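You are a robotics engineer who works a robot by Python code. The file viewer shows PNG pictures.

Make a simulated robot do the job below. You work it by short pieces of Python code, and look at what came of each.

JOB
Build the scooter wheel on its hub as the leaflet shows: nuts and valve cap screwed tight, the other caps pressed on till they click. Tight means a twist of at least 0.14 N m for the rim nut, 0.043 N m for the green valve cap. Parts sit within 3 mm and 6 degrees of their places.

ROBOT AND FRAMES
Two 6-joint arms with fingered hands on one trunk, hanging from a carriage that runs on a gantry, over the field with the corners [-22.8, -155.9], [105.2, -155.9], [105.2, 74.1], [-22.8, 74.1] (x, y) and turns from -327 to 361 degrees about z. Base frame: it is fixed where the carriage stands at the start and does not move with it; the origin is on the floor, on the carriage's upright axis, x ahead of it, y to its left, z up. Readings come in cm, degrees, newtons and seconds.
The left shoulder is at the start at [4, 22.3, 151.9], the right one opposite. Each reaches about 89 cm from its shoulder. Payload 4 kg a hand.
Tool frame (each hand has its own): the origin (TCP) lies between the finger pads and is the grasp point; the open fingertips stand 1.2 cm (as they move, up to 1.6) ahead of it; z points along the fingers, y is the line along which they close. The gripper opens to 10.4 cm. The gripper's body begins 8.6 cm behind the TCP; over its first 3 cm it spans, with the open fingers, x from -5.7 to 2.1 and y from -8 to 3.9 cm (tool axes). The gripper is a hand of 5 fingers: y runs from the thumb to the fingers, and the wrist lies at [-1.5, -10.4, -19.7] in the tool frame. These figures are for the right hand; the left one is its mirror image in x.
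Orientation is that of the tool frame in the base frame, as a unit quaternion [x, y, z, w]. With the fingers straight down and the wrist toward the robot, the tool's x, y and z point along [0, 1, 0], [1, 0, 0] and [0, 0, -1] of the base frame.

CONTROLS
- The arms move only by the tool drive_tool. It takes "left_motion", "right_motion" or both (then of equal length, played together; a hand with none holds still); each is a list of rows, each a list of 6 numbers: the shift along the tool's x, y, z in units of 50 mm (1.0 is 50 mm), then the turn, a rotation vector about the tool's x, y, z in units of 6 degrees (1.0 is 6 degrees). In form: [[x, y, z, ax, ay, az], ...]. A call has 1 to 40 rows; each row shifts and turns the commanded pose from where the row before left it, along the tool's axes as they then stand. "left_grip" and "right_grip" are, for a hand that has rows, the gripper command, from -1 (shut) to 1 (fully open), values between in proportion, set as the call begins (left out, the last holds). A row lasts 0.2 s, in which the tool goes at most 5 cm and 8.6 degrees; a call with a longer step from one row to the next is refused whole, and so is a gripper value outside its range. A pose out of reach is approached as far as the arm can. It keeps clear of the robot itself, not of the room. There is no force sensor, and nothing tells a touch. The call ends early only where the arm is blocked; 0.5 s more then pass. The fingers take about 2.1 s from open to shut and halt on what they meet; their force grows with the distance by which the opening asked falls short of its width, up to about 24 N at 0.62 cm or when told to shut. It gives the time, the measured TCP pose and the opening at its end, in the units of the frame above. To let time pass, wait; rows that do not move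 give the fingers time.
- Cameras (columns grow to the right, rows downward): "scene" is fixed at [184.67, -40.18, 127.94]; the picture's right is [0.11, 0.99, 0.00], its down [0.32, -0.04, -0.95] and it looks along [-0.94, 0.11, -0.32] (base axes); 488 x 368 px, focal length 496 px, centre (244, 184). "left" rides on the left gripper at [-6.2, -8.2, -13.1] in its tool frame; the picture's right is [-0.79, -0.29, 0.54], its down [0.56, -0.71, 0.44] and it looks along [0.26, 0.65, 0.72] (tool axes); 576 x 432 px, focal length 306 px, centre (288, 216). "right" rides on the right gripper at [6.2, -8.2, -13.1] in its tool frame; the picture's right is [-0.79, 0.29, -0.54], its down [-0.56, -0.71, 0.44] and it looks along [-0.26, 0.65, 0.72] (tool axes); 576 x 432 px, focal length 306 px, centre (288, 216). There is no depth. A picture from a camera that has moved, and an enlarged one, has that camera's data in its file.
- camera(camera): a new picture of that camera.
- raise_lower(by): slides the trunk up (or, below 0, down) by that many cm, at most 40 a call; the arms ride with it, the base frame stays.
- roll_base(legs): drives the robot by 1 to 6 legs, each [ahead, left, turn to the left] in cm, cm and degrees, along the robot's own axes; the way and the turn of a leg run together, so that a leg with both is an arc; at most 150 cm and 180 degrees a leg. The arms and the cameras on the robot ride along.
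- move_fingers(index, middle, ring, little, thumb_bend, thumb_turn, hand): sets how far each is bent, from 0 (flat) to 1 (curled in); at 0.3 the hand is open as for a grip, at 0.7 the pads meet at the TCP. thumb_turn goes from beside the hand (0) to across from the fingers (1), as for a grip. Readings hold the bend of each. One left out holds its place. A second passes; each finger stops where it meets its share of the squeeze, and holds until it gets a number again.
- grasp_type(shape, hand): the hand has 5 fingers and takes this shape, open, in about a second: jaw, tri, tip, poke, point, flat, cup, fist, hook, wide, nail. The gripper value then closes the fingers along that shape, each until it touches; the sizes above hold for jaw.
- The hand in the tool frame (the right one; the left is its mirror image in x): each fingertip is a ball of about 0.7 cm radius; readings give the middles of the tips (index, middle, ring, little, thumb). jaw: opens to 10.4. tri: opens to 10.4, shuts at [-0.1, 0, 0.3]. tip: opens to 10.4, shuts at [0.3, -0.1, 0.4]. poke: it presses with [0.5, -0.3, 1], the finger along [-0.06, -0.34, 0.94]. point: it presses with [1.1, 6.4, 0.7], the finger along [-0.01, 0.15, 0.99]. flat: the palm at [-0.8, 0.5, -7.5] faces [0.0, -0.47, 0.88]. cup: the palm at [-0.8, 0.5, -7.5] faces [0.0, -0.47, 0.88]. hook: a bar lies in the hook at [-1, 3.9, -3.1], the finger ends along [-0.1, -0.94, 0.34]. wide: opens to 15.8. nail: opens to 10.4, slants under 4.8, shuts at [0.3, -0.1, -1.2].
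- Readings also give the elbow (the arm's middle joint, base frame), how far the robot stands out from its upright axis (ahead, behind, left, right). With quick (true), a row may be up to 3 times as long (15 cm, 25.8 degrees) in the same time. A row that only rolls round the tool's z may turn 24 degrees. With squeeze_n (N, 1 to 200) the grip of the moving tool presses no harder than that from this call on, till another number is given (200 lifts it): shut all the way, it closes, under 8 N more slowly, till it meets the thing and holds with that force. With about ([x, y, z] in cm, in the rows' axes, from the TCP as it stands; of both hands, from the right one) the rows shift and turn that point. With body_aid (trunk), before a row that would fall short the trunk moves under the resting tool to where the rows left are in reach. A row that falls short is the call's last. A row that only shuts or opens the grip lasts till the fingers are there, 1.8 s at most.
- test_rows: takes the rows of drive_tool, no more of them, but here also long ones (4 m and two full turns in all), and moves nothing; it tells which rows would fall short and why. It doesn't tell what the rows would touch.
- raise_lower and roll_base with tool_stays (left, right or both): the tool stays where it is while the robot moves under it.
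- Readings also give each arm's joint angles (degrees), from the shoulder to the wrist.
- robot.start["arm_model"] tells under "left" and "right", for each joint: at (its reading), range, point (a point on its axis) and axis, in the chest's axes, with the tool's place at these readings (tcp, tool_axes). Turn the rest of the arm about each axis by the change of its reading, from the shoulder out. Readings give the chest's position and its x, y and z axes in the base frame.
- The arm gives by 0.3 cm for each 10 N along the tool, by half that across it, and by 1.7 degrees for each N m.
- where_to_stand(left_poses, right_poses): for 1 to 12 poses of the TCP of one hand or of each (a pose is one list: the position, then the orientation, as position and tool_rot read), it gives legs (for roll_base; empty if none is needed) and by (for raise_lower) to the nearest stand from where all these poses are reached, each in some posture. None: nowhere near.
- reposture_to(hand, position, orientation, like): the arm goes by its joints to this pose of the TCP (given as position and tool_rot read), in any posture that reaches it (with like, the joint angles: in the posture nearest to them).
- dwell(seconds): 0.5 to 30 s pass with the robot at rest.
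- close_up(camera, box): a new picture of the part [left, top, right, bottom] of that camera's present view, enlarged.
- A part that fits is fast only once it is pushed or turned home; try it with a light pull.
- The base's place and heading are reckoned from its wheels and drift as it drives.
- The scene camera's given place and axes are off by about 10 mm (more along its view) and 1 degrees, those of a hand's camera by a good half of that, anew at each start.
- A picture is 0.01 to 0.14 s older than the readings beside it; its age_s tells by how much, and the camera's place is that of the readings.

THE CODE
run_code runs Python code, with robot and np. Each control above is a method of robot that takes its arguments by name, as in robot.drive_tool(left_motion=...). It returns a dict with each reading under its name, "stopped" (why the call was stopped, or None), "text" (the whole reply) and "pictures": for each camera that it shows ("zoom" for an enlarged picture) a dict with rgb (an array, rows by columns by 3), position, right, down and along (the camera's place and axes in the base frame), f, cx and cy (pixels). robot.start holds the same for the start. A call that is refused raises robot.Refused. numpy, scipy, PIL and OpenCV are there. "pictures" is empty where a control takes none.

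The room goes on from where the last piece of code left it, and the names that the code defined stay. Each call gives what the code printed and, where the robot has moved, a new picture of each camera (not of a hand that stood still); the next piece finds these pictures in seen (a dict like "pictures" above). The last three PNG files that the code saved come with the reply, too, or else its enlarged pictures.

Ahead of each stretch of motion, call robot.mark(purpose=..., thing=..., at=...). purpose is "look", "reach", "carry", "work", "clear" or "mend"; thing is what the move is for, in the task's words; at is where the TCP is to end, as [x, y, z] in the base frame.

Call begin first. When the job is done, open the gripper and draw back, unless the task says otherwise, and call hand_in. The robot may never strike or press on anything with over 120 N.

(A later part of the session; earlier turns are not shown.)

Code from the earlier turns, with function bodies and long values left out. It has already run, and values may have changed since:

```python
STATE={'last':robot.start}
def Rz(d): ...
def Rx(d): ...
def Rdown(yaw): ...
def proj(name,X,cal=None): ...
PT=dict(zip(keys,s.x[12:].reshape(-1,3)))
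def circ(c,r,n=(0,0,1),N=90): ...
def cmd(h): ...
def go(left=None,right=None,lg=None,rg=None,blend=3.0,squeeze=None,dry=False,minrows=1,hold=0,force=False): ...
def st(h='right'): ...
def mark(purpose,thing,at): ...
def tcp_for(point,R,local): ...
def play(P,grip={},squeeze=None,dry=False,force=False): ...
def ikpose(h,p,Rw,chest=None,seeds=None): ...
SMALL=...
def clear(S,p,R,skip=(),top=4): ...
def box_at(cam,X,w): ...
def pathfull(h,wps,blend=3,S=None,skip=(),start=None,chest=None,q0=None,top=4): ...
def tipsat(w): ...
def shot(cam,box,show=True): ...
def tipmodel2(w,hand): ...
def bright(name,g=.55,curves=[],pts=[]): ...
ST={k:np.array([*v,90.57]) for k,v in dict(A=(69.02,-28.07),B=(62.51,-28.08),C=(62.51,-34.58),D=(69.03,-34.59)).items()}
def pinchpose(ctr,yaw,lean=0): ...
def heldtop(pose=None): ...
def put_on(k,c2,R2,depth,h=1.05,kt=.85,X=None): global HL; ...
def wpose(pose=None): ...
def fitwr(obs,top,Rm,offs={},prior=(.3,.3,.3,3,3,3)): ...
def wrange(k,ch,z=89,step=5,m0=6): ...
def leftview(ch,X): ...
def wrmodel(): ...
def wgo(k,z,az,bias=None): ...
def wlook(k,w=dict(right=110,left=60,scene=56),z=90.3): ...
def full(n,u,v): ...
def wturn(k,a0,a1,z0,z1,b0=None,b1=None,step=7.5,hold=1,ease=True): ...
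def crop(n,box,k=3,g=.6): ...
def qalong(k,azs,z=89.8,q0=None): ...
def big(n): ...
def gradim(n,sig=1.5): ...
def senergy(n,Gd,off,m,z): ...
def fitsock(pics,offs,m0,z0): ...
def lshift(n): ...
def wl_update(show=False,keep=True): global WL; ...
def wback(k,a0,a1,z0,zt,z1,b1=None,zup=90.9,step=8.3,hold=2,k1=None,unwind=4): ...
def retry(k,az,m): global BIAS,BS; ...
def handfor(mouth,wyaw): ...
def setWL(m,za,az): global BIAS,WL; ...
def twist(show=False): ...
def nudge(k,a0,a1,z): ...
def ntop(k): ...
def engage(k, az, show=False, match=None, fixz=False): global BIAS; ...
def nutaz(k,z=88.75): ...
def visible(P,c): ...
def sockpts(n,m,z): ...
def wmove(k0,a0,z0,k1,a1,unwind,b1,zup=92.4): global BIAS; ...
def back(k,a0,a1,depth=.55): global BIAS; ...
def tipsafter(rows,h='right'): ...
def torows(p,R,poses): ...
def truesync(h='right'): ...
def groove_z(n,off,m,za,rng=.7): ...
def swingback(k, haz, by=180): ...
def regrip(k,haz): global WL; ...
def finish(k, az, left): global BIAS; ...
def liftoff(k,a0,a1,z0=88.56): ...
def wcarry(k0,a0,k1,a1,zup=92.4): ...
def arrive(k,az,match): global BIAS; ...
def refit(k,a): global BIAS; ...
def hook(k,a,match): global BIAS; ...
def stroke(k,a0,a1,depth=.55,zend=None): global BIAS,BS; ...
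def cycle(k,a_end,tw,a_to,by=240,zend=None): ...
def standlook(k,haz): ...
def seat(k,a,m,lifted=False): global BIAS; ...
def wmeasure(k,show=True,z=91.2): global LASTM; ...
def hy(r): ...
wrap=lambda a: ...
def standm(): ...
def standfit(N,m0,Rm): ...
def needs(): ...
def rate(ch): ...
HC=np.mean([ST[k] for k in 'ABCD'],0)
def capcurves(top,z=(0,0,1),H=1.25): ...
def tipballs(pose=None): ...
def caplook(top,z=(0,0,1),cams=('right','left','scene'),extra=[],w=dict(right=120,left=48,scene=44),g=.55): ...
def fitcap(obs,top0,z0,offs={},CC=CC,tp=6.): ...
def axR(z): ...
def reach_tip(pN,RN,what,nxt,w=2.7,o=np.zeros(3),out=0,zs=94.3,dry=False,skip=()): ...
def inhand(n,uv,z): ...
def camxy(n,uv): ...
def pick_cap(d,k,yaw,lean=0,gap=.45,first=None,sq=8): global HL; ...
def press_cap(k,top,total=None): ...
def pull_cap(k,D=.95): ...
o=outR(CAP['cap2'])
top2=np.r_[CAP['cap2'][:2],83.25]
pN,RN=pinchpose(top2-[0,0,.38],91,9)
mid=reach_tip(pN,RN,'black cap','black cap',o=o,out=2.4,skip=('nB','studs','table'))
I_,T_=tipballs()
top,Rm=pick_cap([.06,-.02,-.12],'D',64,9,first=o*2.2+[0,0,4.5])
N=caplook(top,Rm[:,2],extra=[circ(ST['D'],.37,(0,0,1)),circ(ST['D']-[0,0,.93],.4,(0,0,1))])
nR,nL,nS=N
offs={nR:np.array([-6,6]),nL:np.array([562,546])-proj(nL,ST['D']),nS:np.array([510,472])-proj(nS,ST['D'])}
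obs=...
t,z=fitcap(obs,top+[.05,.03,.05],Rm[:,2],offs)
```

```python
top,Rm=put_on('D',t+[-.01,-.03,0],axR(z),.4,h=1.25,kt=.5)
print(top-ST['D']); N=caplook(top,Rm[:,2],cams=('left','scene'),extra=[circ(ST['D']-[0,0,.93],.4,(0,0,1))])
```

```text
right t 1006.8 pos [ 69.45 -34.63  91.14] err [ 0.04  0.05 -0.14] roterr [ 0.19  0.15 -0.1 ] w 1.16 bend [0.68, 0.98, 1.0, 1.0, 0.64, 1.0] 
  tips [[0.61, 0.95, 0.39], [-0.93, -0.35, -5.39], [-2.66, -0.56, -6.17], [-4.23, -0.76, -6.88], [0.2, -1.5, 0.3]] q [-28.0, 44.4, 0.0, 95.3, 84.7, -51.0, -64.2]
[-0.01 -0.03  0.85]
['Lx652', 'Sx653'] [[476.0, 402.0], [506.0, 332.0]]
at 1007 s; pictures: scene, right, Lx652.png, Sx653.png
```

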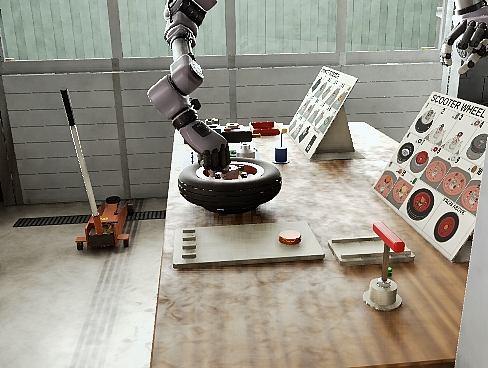

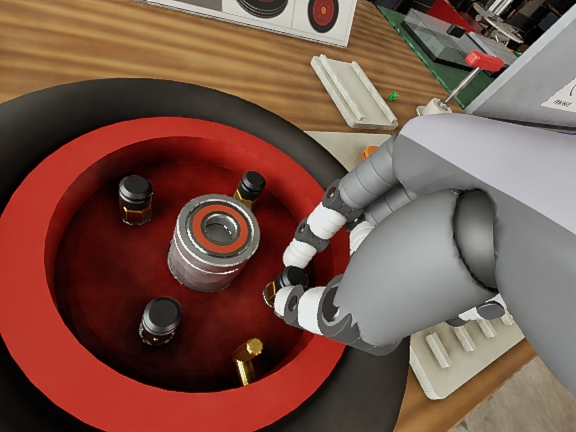

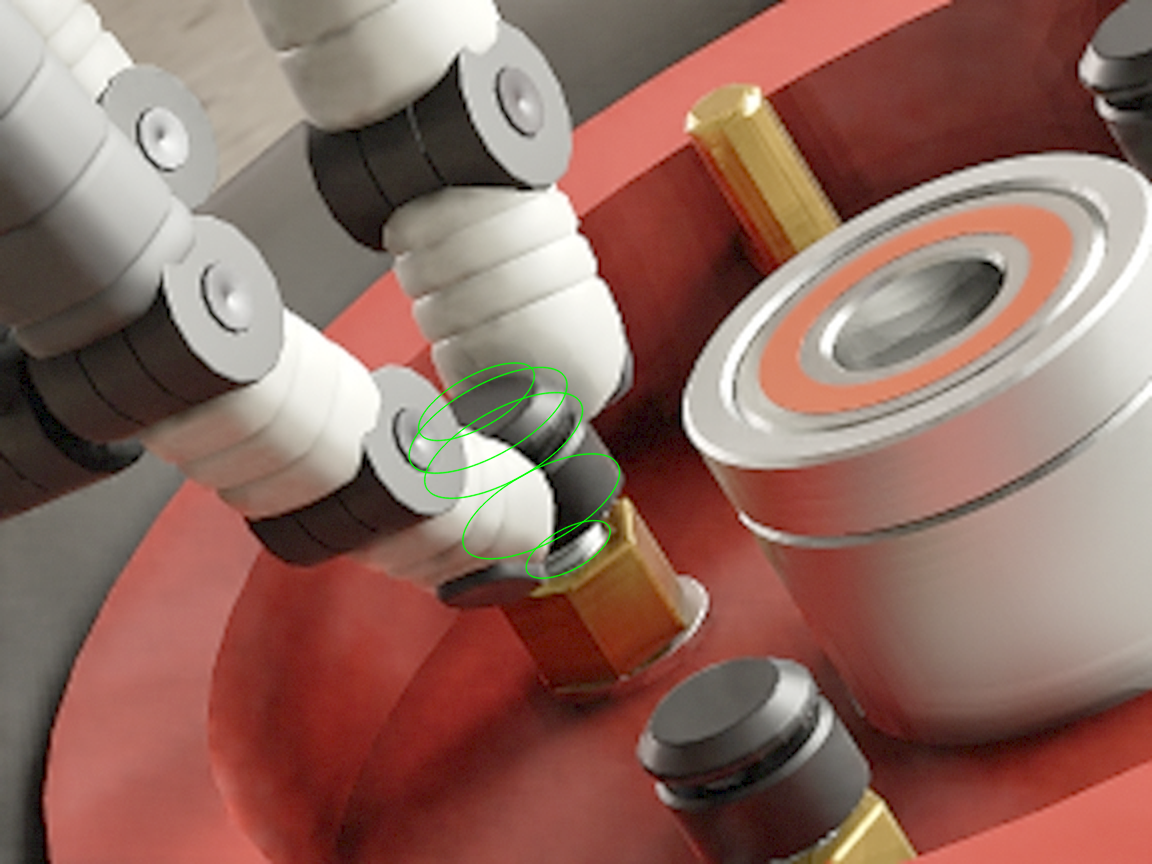

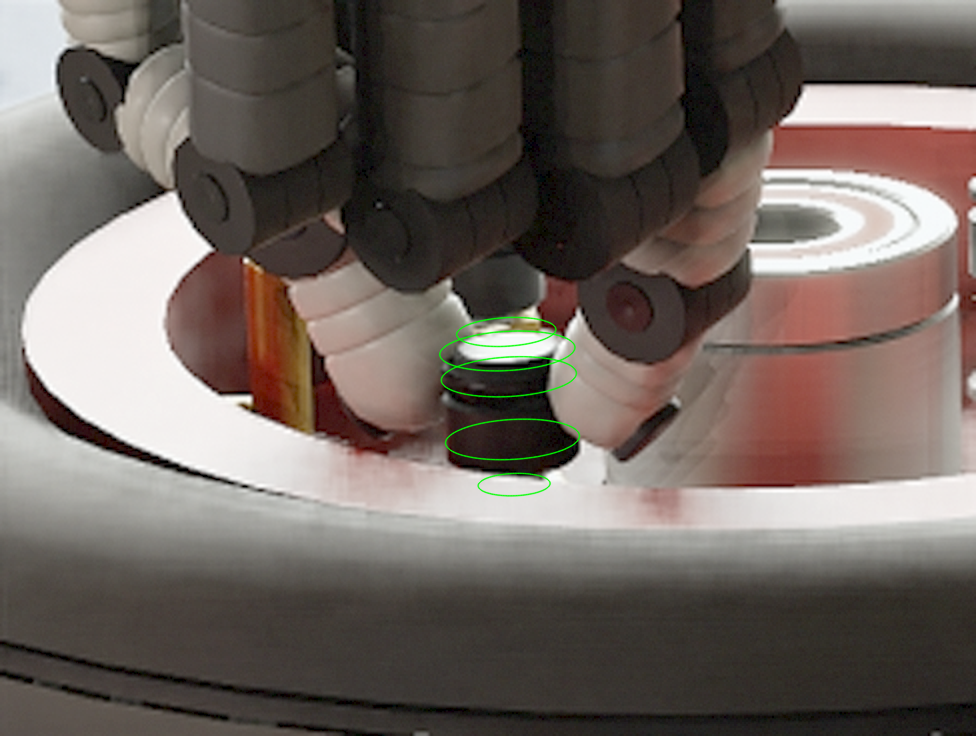

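```python
N=press_cap('D',top,total=.82)
```

```text
right t 1008.7 pos [ 69.36 -34.56  90.7 ] err [-0.05  0.12  0.24] roterr [ 0.33  0.22 -0.11] w 0.95 bend [0.7, 1.0, 1.0, 1.0, 0.65, 1.0] 
  tips [[0.57, 0.81, 0.37], [-1.03, -0.28, -5.79], [-2.7, -0.38, -6.5], [-4.32, -0.68, -6.95], [0.01, -1.43, 0.32]] q [-27.4, 43.5, 0.0, 94.4, 84.3, -51.5, -64.9]
['Lx654', 'Sx655'] [[465.0, 412.0], [488.0, 318.0]]
at 1009 s; pictures: scene, right, Lx654.png, Sx655.png
```

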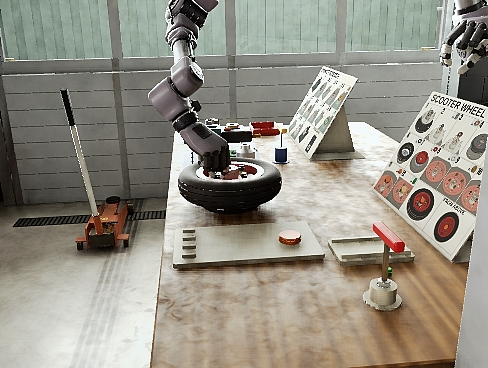

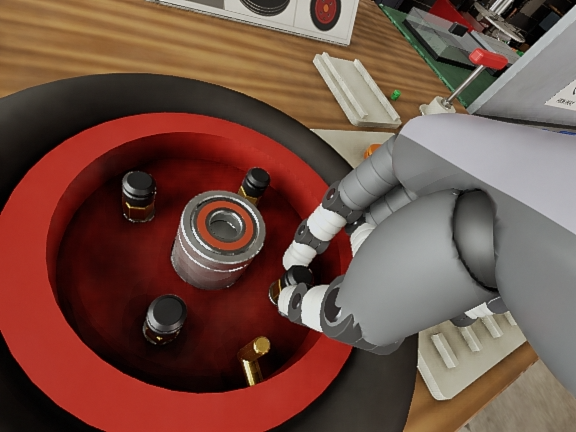

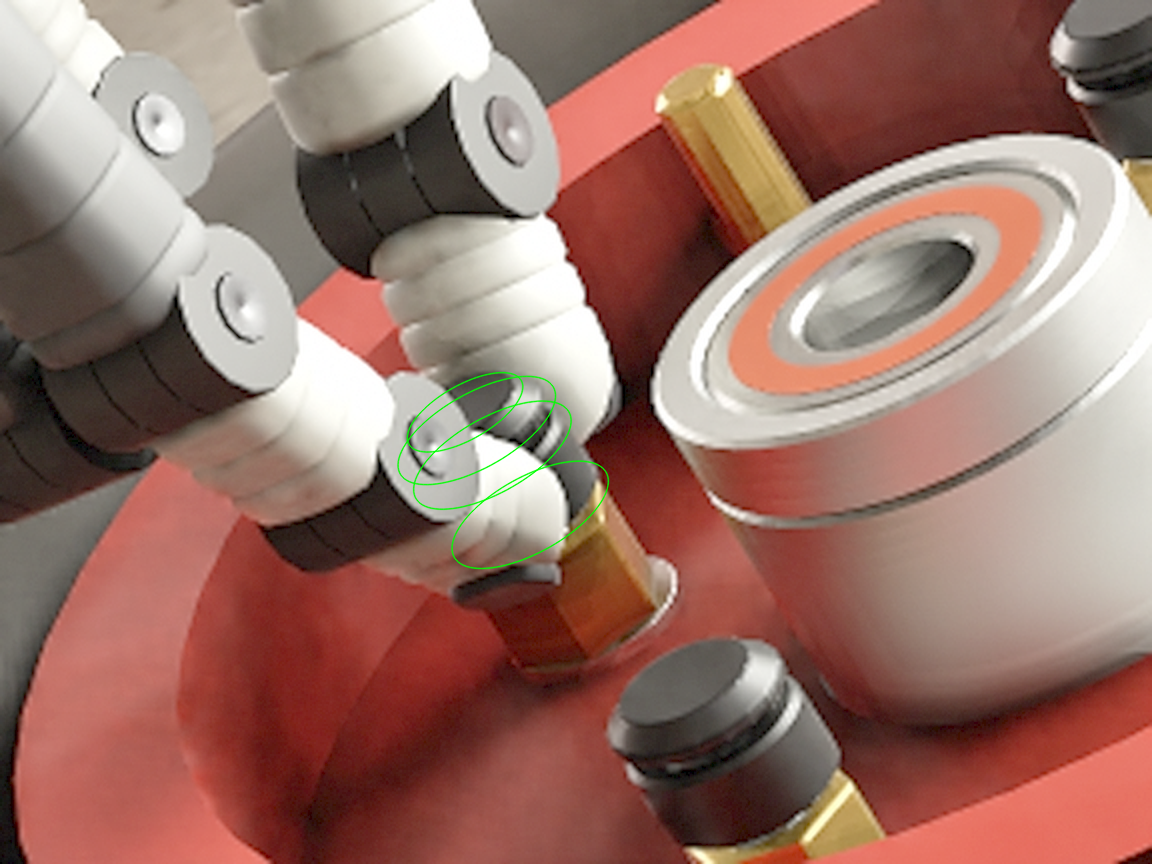

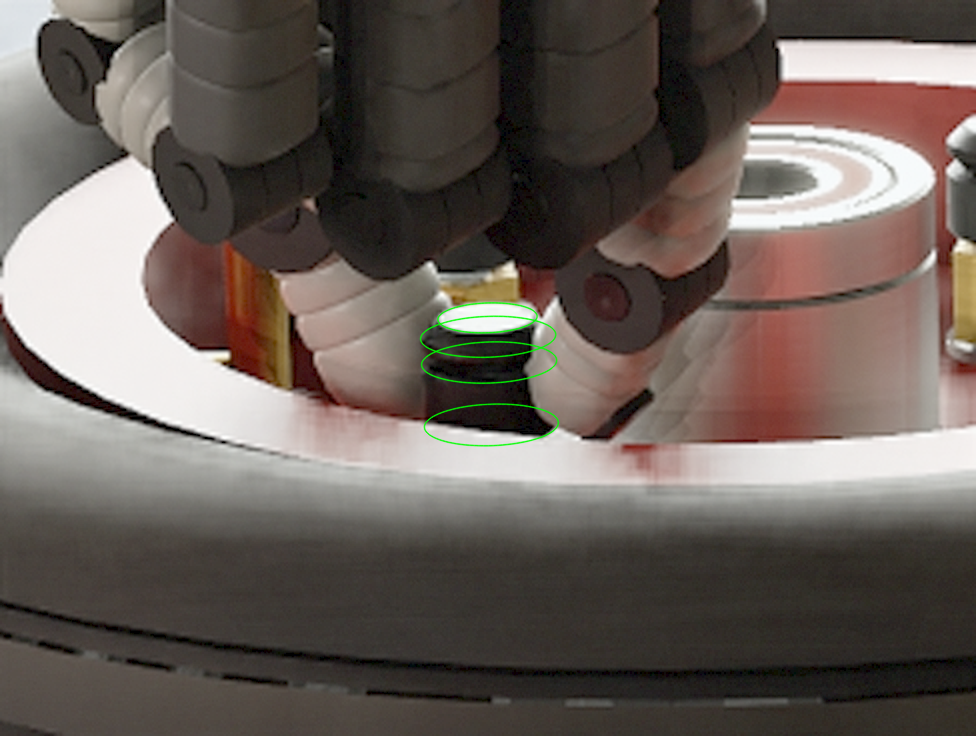

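```python
N=pull_cap('D',1.0)
SMALL['nD']=(ST['D'][:2],.75,91.08)
OT=PT['oranget'].copy(); print(OT)
n=shot('left',box_at('left',OT-[0,0,.6],60),False)
def orcurves(top,z=(0,0,1)):
    z=np.array(z,float); return [circ(top,2.2,z),circ(top-z*.22,2.42,z),circ(top-z*1.25,2.42,z)]
bright(n,.8,orcurves(OT))
```

```text
right t 1010.7 pos [ 69.43 -34.77  91.53] err [ 0.02 -0.09  0.07] roterr [ 0.14  0.05 -0.21] w 0.96 bend [0.68, 0.97, 0.99, 0.99, 0.65, 1.0] 
  tips [[0.63, 0.99, 0.39], [-0.95, -0.41, -5.34], [-2.63, -0.6, -6.1], [-4.17, -0.94, -6.63], [0.16, -1.53, 0.3]] q [-28.4, 44.9, 0.0, 95.9, 84.9, -50.6, -63.9]
['Lx656', 'Sx657'] [[473.0, 411.0], [488.0, 318.0]]
[ 91.8  -21.04  84.24]
at 1011 s; pictures: scene, right, Lx656.png, Sx657.png, Lx658.png
```

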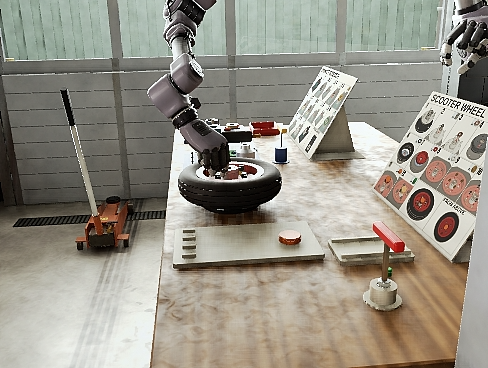

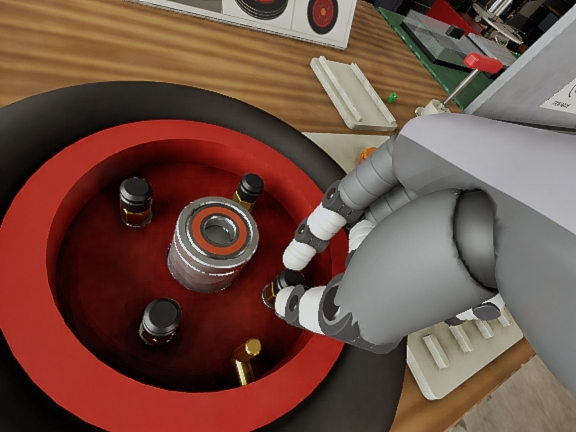

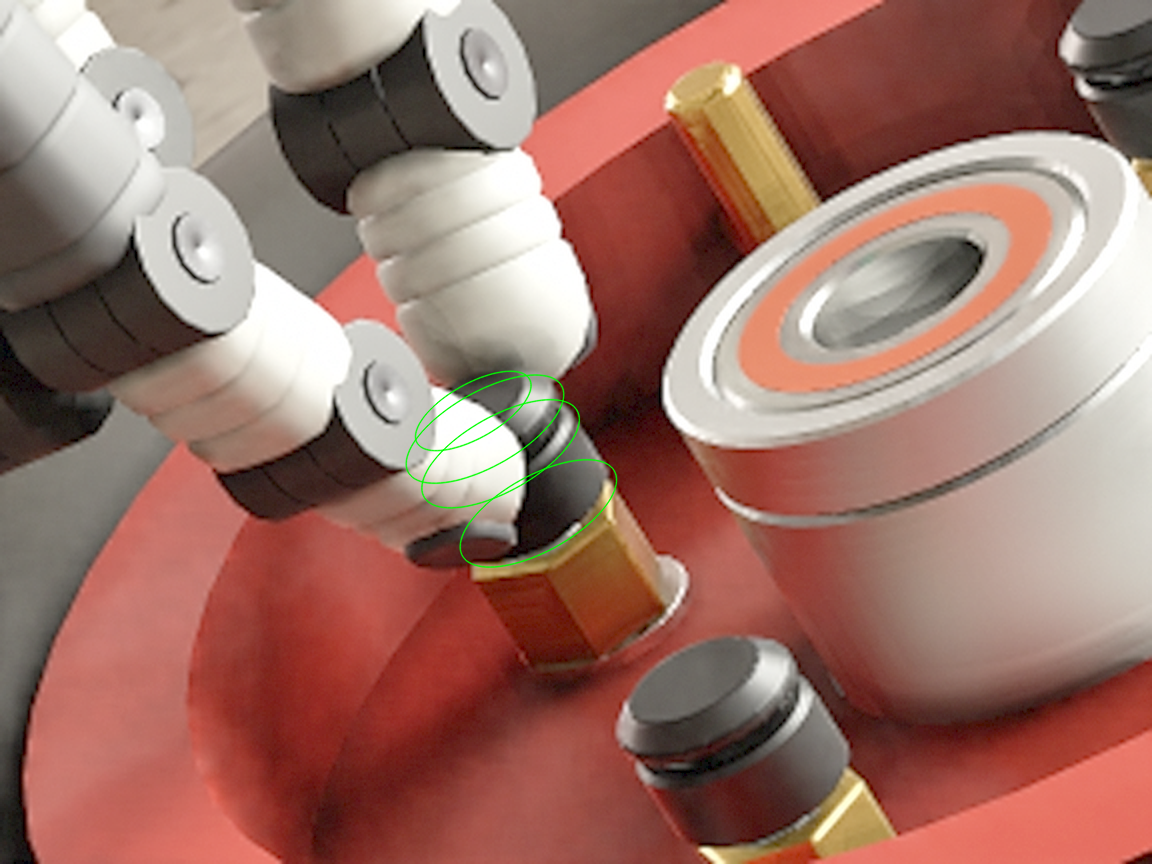

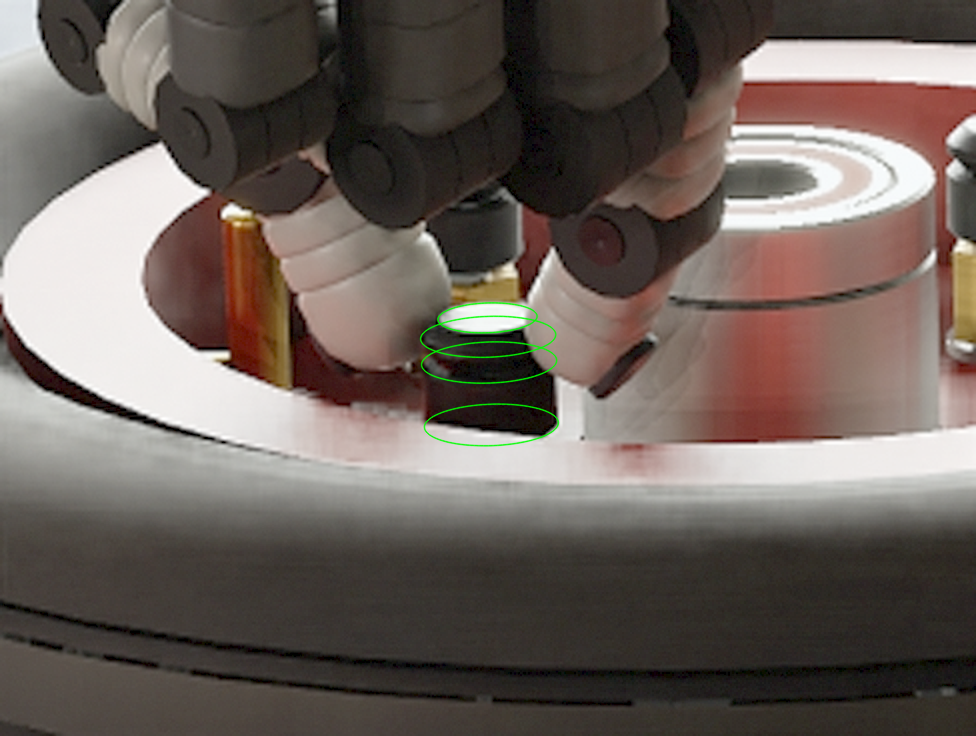

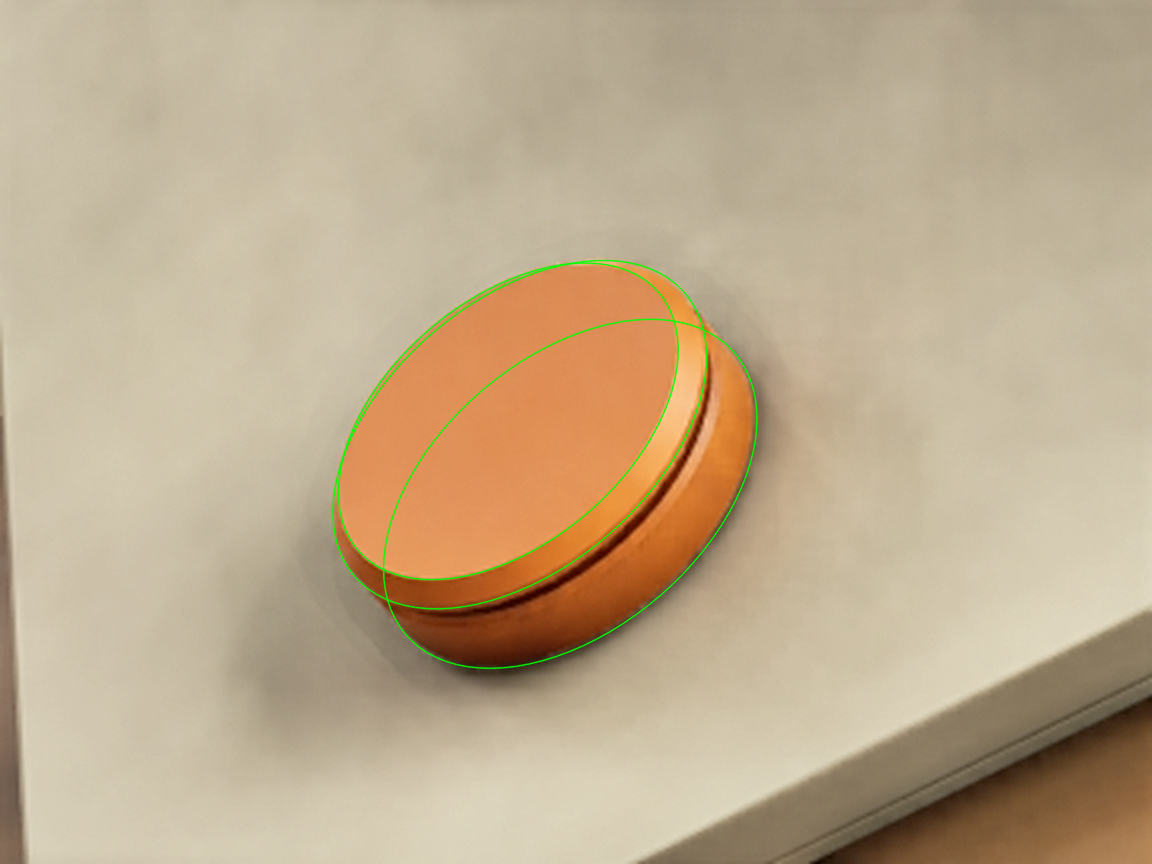

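```python
def widepinch(ctr,yaw,w=4.6):
    I,T=tipsat(w); sk=np.degrees(np.arctan2(I[0]-T[0],I[1]-T[1])); pit=np.degrees(np.arctan2(I[2]-T[2],I[1]-T[1]))
    Rr=Rdown(yaw)@Rx(-pit-1.0)@Rz(sk); return tcp_for(ctr,Rr,(I+T)/2),Rr
for y in (0,70,80,90):
    p_,R_=widepinch(np.r_[HC[:2],92.05-.65],y); I,T=tipsat(4.6); print(y,(R_@(I-T)).round(2),clear(tipmodel2(4.3,'right'),p_,R_,skip=('studs','post'),top=3),clear(tipmodel2(6,'right'),p_+[0,0,.6],R_,skip=('studs','post'),top=3),ikpose('right',p_,R_))
SMALL['orange']=(OT[:2],2.42,84.25)
pN,RN=widepinch(OT-[0,0,.38],75); reach_tip(pN,RN,'','',w=6.2,dry=True,skip=('nD','studs'))
```

```text
0 [ 6.09 -0.    0.11] [(1.71, 'thumb', 'nC'), (1.75, 'thumb', 'nB'), (1.84, 'index', 'nA')] [(1.76, 'thumb', 'nB'), (1.97, 'index', 'nD'), (1.97, 'thumb', 'nC')] (0.0, array([-46.,  19., 106.,  -8., -22.,  33.]))
70 [2.08 5.72 0.11] [(0.81, 'thumb', 'nC'), (0.93, 'index', 'nA'), (1.72, 'thumb', 'valve')] [(0.62, 'thumb', 'nC'), (0.85, 'index', 'nA'), (1.48, 'thumb', 'valve')] (0.0, array([-37.,  44., 105.,  81., -46., -76.]))
80 [1.06 6.   0.11] [(1.27, 'thumb', 'nC'), (1.38, 'index', 'nA'), (1.4, 'thumb', 'valve')] [(1.07, 'thumb', 'valve'), (1.17, 'thumb', 'nC'), (1.38, 'index', 'nA')] (0.0, array([-33.,  43., 103.,  82., -55., -84.]))
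90 [0.   6.09 0.11] [(1.29, 'thumb', 'valve'), (1.71, 'thumb', 'nD'), (1.76, 'thumb', 'nC')] [(0.9, 'thumb', 'valve'), (1.76, 'thumb', 'nC'), (1.97, 'index', 'nA')] (0.0, array([-29.,  42., 101.,  81., -64., -91.]))
right rows 15 ikerr 0 qmin [-32.  11.  46.  51. -77. -93.] qmax [ 22.  49. 102.  86. -48. -58.] [(-0.02, 'thumb', 'tray'), (0.1, 'thumb', 'valve'), (0.23, 'thumb', 'red'), (0.24, 'index', 'tray'), (0.56, 'thumb', 'orange'), (0.77, 'index', 'orange'), (1.11, 'index', 'red')]
at 1011 s; pictures: none, as the robot has not moved
```

```python
pN,RN=widepinch(OT-[0,0,.36],78); mid=reach_tip(pN,RN,'black cap','orange cap',w=6.2,skip=('nD','studs')); print(mid-OT)
def orlook(top,z=(0,0,1),cams=('right','left','scene'),extra=[],w=dict(right=220,left=70,scene=56),g=.75):
    N=[shot(c,box_at(c,top-np.array(z)*.7,w[c]),False) for c in cams]
    for n in N: bright(n,g,orcurves(top,z)+extra)
    print(N,[proj(n,top).round().tolist() for n in N]); return N
N=orlook(OT)
```

```text
right rows 15 ikerr 0 qmin [-32.  11.  43.  51. -79. -96.] qmax [ 24.  49. 102.  86. -48. -59.] [(-0.0, 'thumb', 'tray'), (0.1, 'thumb', 'valve'), (0.23, 'thumb', 'red'), (0.26, 'index', 'tray'), (0.56, 'thumb', 'orange'), (0.78, 'index', 'orange'), (1.11, 'index', 'red')]
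right t 1014.1 pos [ 92.07 -21.08  84.3 ] err [-0.16  0.    0.08] roterr [-0.14 -0.02  0.09] w 6.21 bend [0.47, 0.93, 0.95, 0.96, 0.45, 0.99] 
  tips [[0.91, 3.74, 0.39], [-1.01, -0.44, -4.74], [-2.6, -0.67, -5.52], [-4.1, -0.91, -6.25], [-0.01, -3.85, 0.29]] q [22.8, 10.7, 0.0, 44.3, 53.4, -65.7, -95.4]
balls [ 92.53 -17.25  84.06] [ 90.73 -24.68  83.86]
[-0.17  0.08 -0.28]
['Rx659', 'Lx660', 'Sx661'] [[619.0, 402.0], [515.0, 429.0], [504.0, 323.0]]
at 1014 s; pictures: scene, right, Rx659.png, Lx660.png, Sx661.png
```

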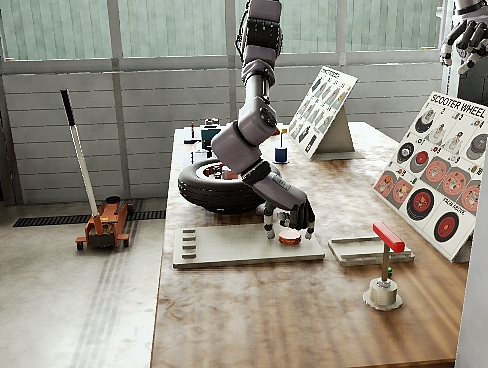

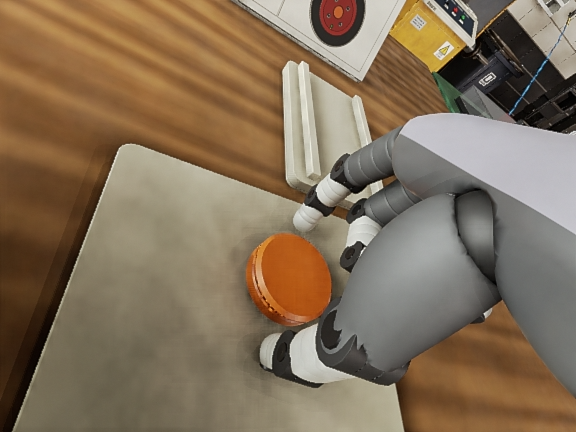

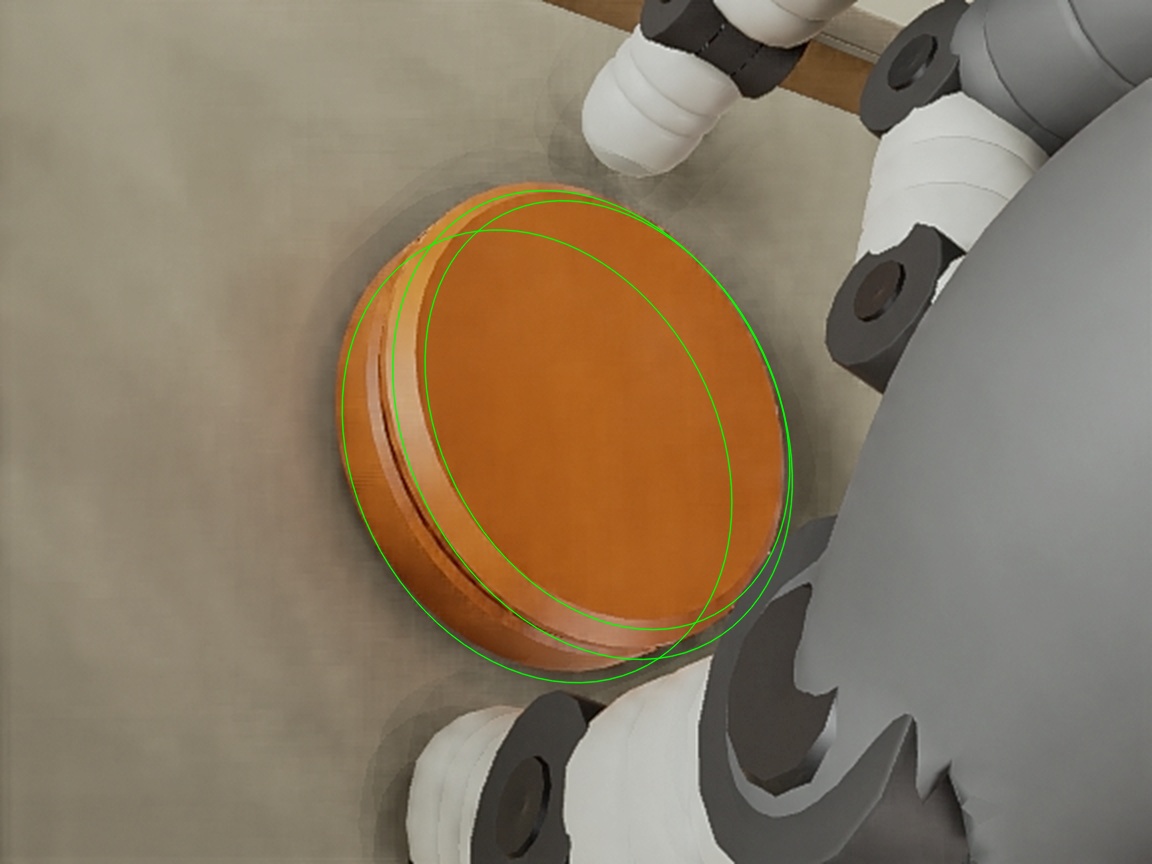

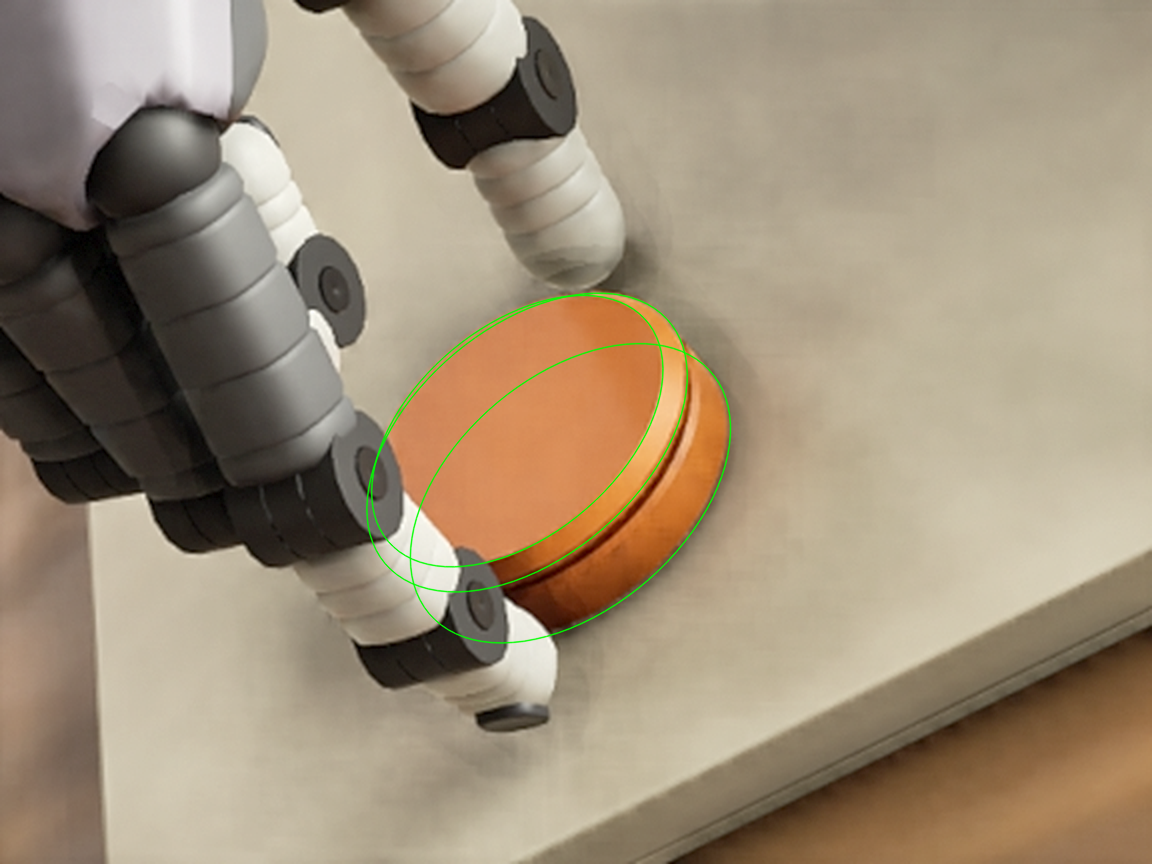

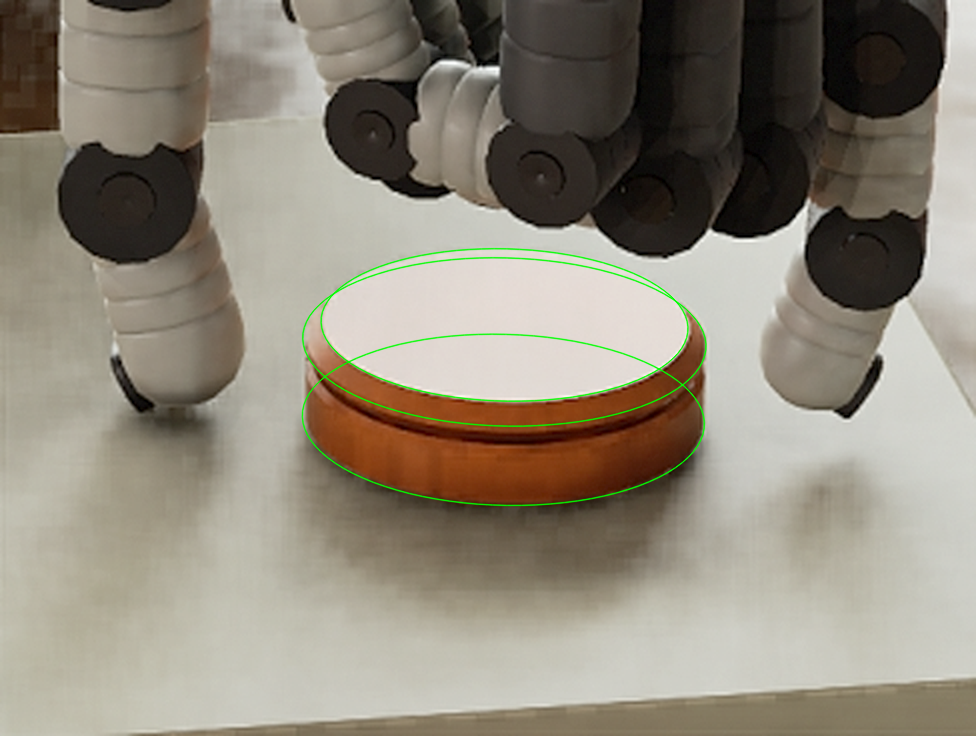

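```python
pc,Rc=cmd('right'); I_,T_=tipballs((pc,Rc)); R1=Rc@Rx(1.3); p1=T_-R1@(Rc.T@(T_-pc))+[.08,0,-.07]
print((p1+R1@(Rc.T@(I_-pc))-I_).round(2))
go(right=[(p1,R1,.4)]); play({'right':[(p1,R1)]*6},{'right':-1},squeeze=8); st('right')
assert STATE['last']['right_grip_width']>3.8
SMALL.pop('orange')
HL=(R1.T@(OT-p1)+[0,-.12,0],R1.T)
BT=np.r_[HC[:2],91.55]
Rr=Rz(6)@R1; pB=tcp_for(BT+[0,0,.45+1.25],Rr,HL[0]); mark('carry','orange cap',pB); zs=95
Wr=[(p1+[0,0,1.2],R1,1.0),(np.r_[p1[:2]+[-3,-1],zs],R1,3.0),(np.r_[pB[:2],zs],Rr,3.5),(pB,Rr,1.0)]; bl=[.5,3,1.2,1]
S=tipmodel2(4.6,'right'); S['part']=np.array([np.r_[HL[0]+HL[1]@np.array([1.8*np.cos(a),1.8*np.sin(a),-.62]),.65] for a in np.arange(0,6.28,.52)])
pathfull('right',Wr,bl,S,skip=('tray','table','studs'))
go(right=Wr,blend=bl,hold=1); st('right')
top,Rm=heldtop(); N=orlook(top,Rm[:,2],extra=[circ(BT,2.03,(0,0,1)),circ(BT-[0,0,.9],2.03,(0,0,1))])
```

```text
[ 0.08  0.   -0.24]
right t 1017.5 pos [ 92.25 -21.12  84.15] err [-0.06 -0.04  0.08] roterr [-0.22  0.11 -0.02] w 4.08 bend [0.57, 1.0, 1.0, 1.0, 0.53, 1.0] 
  tips [[0.75, 2.36, 0.37], [-1.04, -0.25, -5.77], [-2.7, -0.61, -6.39], [-4.28, -0.82, -6.88], [-0.08, -3.29, 0.34]] q [23.3, 10.2, 0.0, 43.7, 51.4, -65.4, -94.5]
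right rows 14 ikerr 0 qmin [-35.  10.  44.  50. -80. -94.] qmax [ 23.  48. 109.  81. -56. -72.] [(0.23, 'part', 'post'), (0.52, 'thumb', 'post'), (0.82, 'index', 'post'), (2.49, 'thumb', 'tyre')]
right t 1020.8 pos [ 66.22 -31.17  93.11] err [-0.07  0.02  0.03] roterr [-0.2   0.16 -0.24] w 4.03 bend [0.57, 1.0, 1.0, 1.0, 0.53, 1.0] 
  tips [[0.75, 2.36, 0.37], [-1.0, -0.27, -5.9], [-2.66, -0.42, -6.62], [-4.31, -0.74, -6.98], [-0.03, -3.32, 0.32]] q [-33.5, 44.8, 0.0, 105.9, 80.2, -57.2, -82.8]
['Rx662', 'Lx663', 'Sx664'] [[621.0, 398.0], [507.0, 413.0], [502.0, 324.0]]
at 1021 s; pictures: scene, right, Rx662.png, Lx663.png, Sx664.png
```

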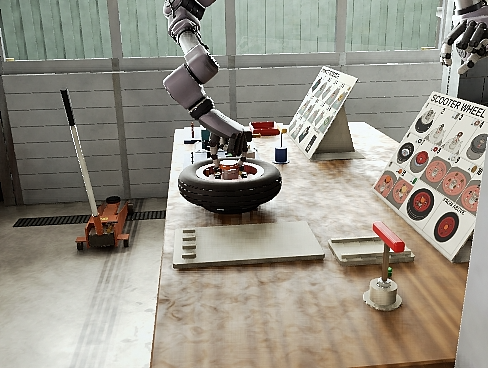

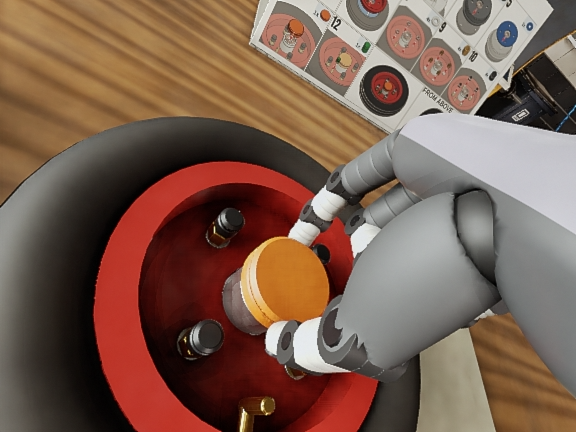

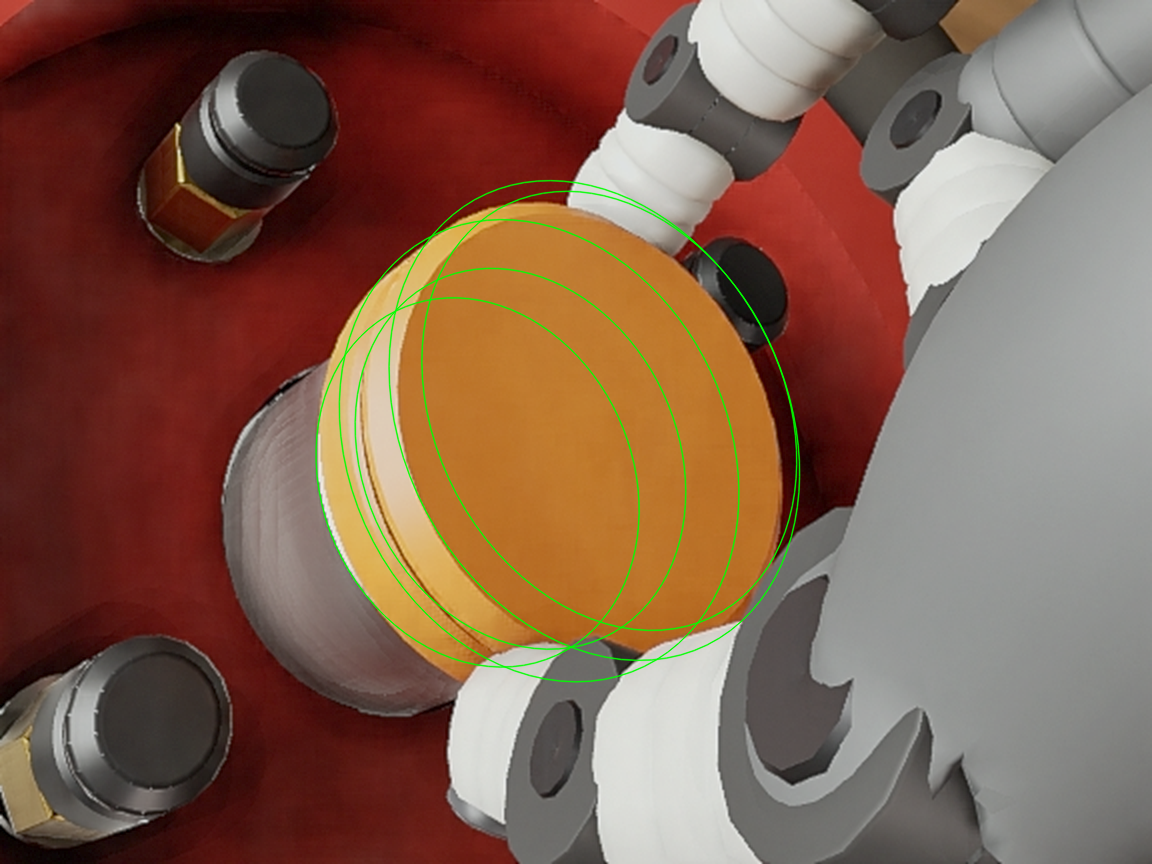

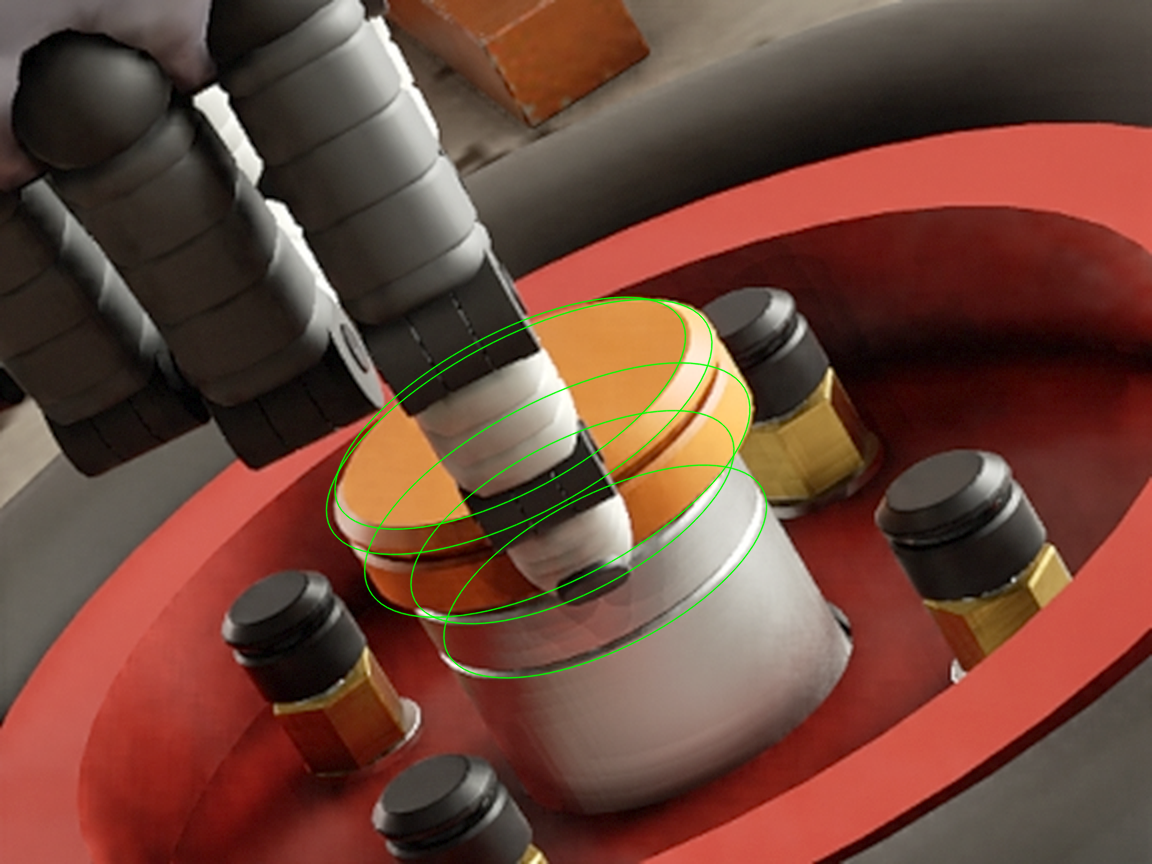

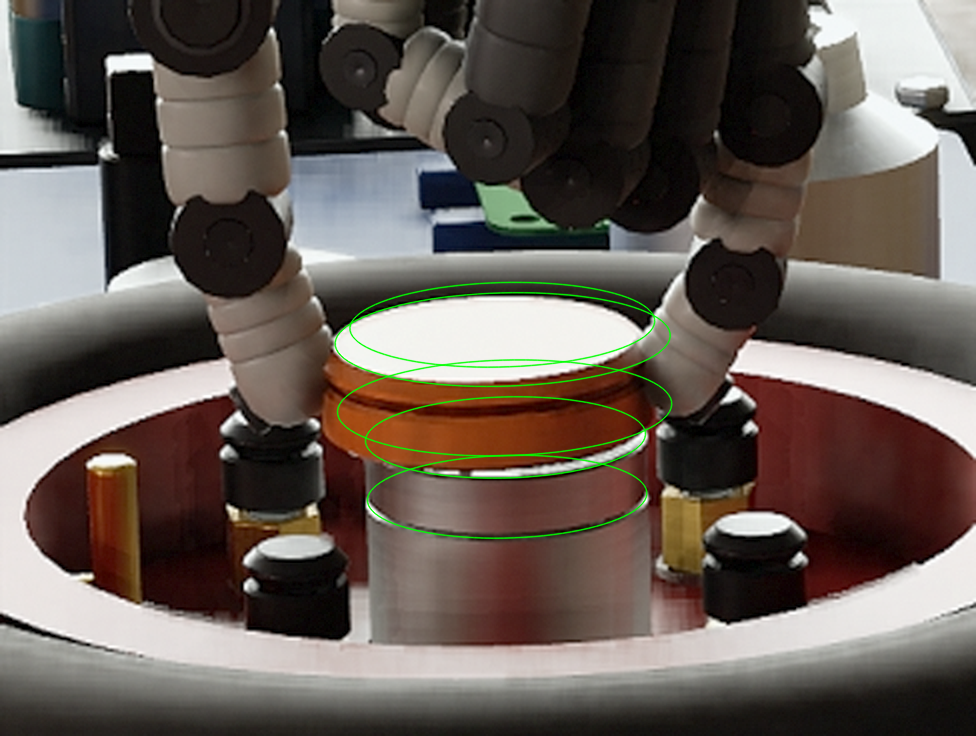

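```python
nR,nL,nS=N
CO={'t':(0,2.2),'c':(.24,2.42),'s':(.52,2.42),'b':(1.25,2.41)}
capT={k:np.r_[ST[k][:2],91.07] for k in 'ABCD'}
oR=np.mean([np.array(uv)-proj(nR,capT[k]) for k,uv in (('B',(285,100)),('C',(161,712)))],0)
oL=np.mean([np.array(uv)-proj(nL,capT[k]) for k,uv in (('B',(938,480)),('D',(268,597)),('A',(424,785)),('C',(737,311)))],0)
oS=np.mean([np.array(uv)-proj(nS,capT[k]) for k,uv in (('A',(755,525)),('D',(296,548)))],0)
offs={nR:oR,nL:oL,nS:oS}; print(offs)
obs=[(nR,'t',[(398,380),(412,480),(470,580),(530,630),(415,290),(480,230),(530,220),(700,290),(760,380),(779,480),(765,575)]),(nR,'b',[(319,450),(335,525),(380,608),(440,668),(330,370)]),
(nL,'t',[(340,490),(360,522),(420,527),(465,517),(600,430),(660,380),(688,330),(650,299),(580,304),(370,430)]),(nL,'b',[(370,585),(400,609),(450,617),(520,604),(660,532),(720,476),(752,412)]),
(nS,'t',[(337,345),(400,375),(490,383),(580,372),(640,335),(500,295),(420,301),(590,304)]),(nS,'b',[(330,440),(380,462),(480,470),(560,461),(630,437)]),(nS,'side',[(323,410)])]
t,z=fitcap(obs,top+[0,-.2,-.1],Rm[:,2],offs,CC=CO); print(t-z*1.25-BT)
```

```text
{'Rx662': array([ 5.03, -5.36]), 'Lx663': array([-3.28, -3.95]), 'Sx664': array([0.52, 1.42])}
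top [ 65.64 -31.58  93.02] tilt [ 0.1 -0.5] sd [0.01 0.01 0.01 0.27 0.34] rms 2.68
[-0.1  -0.26  0.22]
at 1021 s; pictures: Rx662.png, Lx663.png, Sx664.png
```

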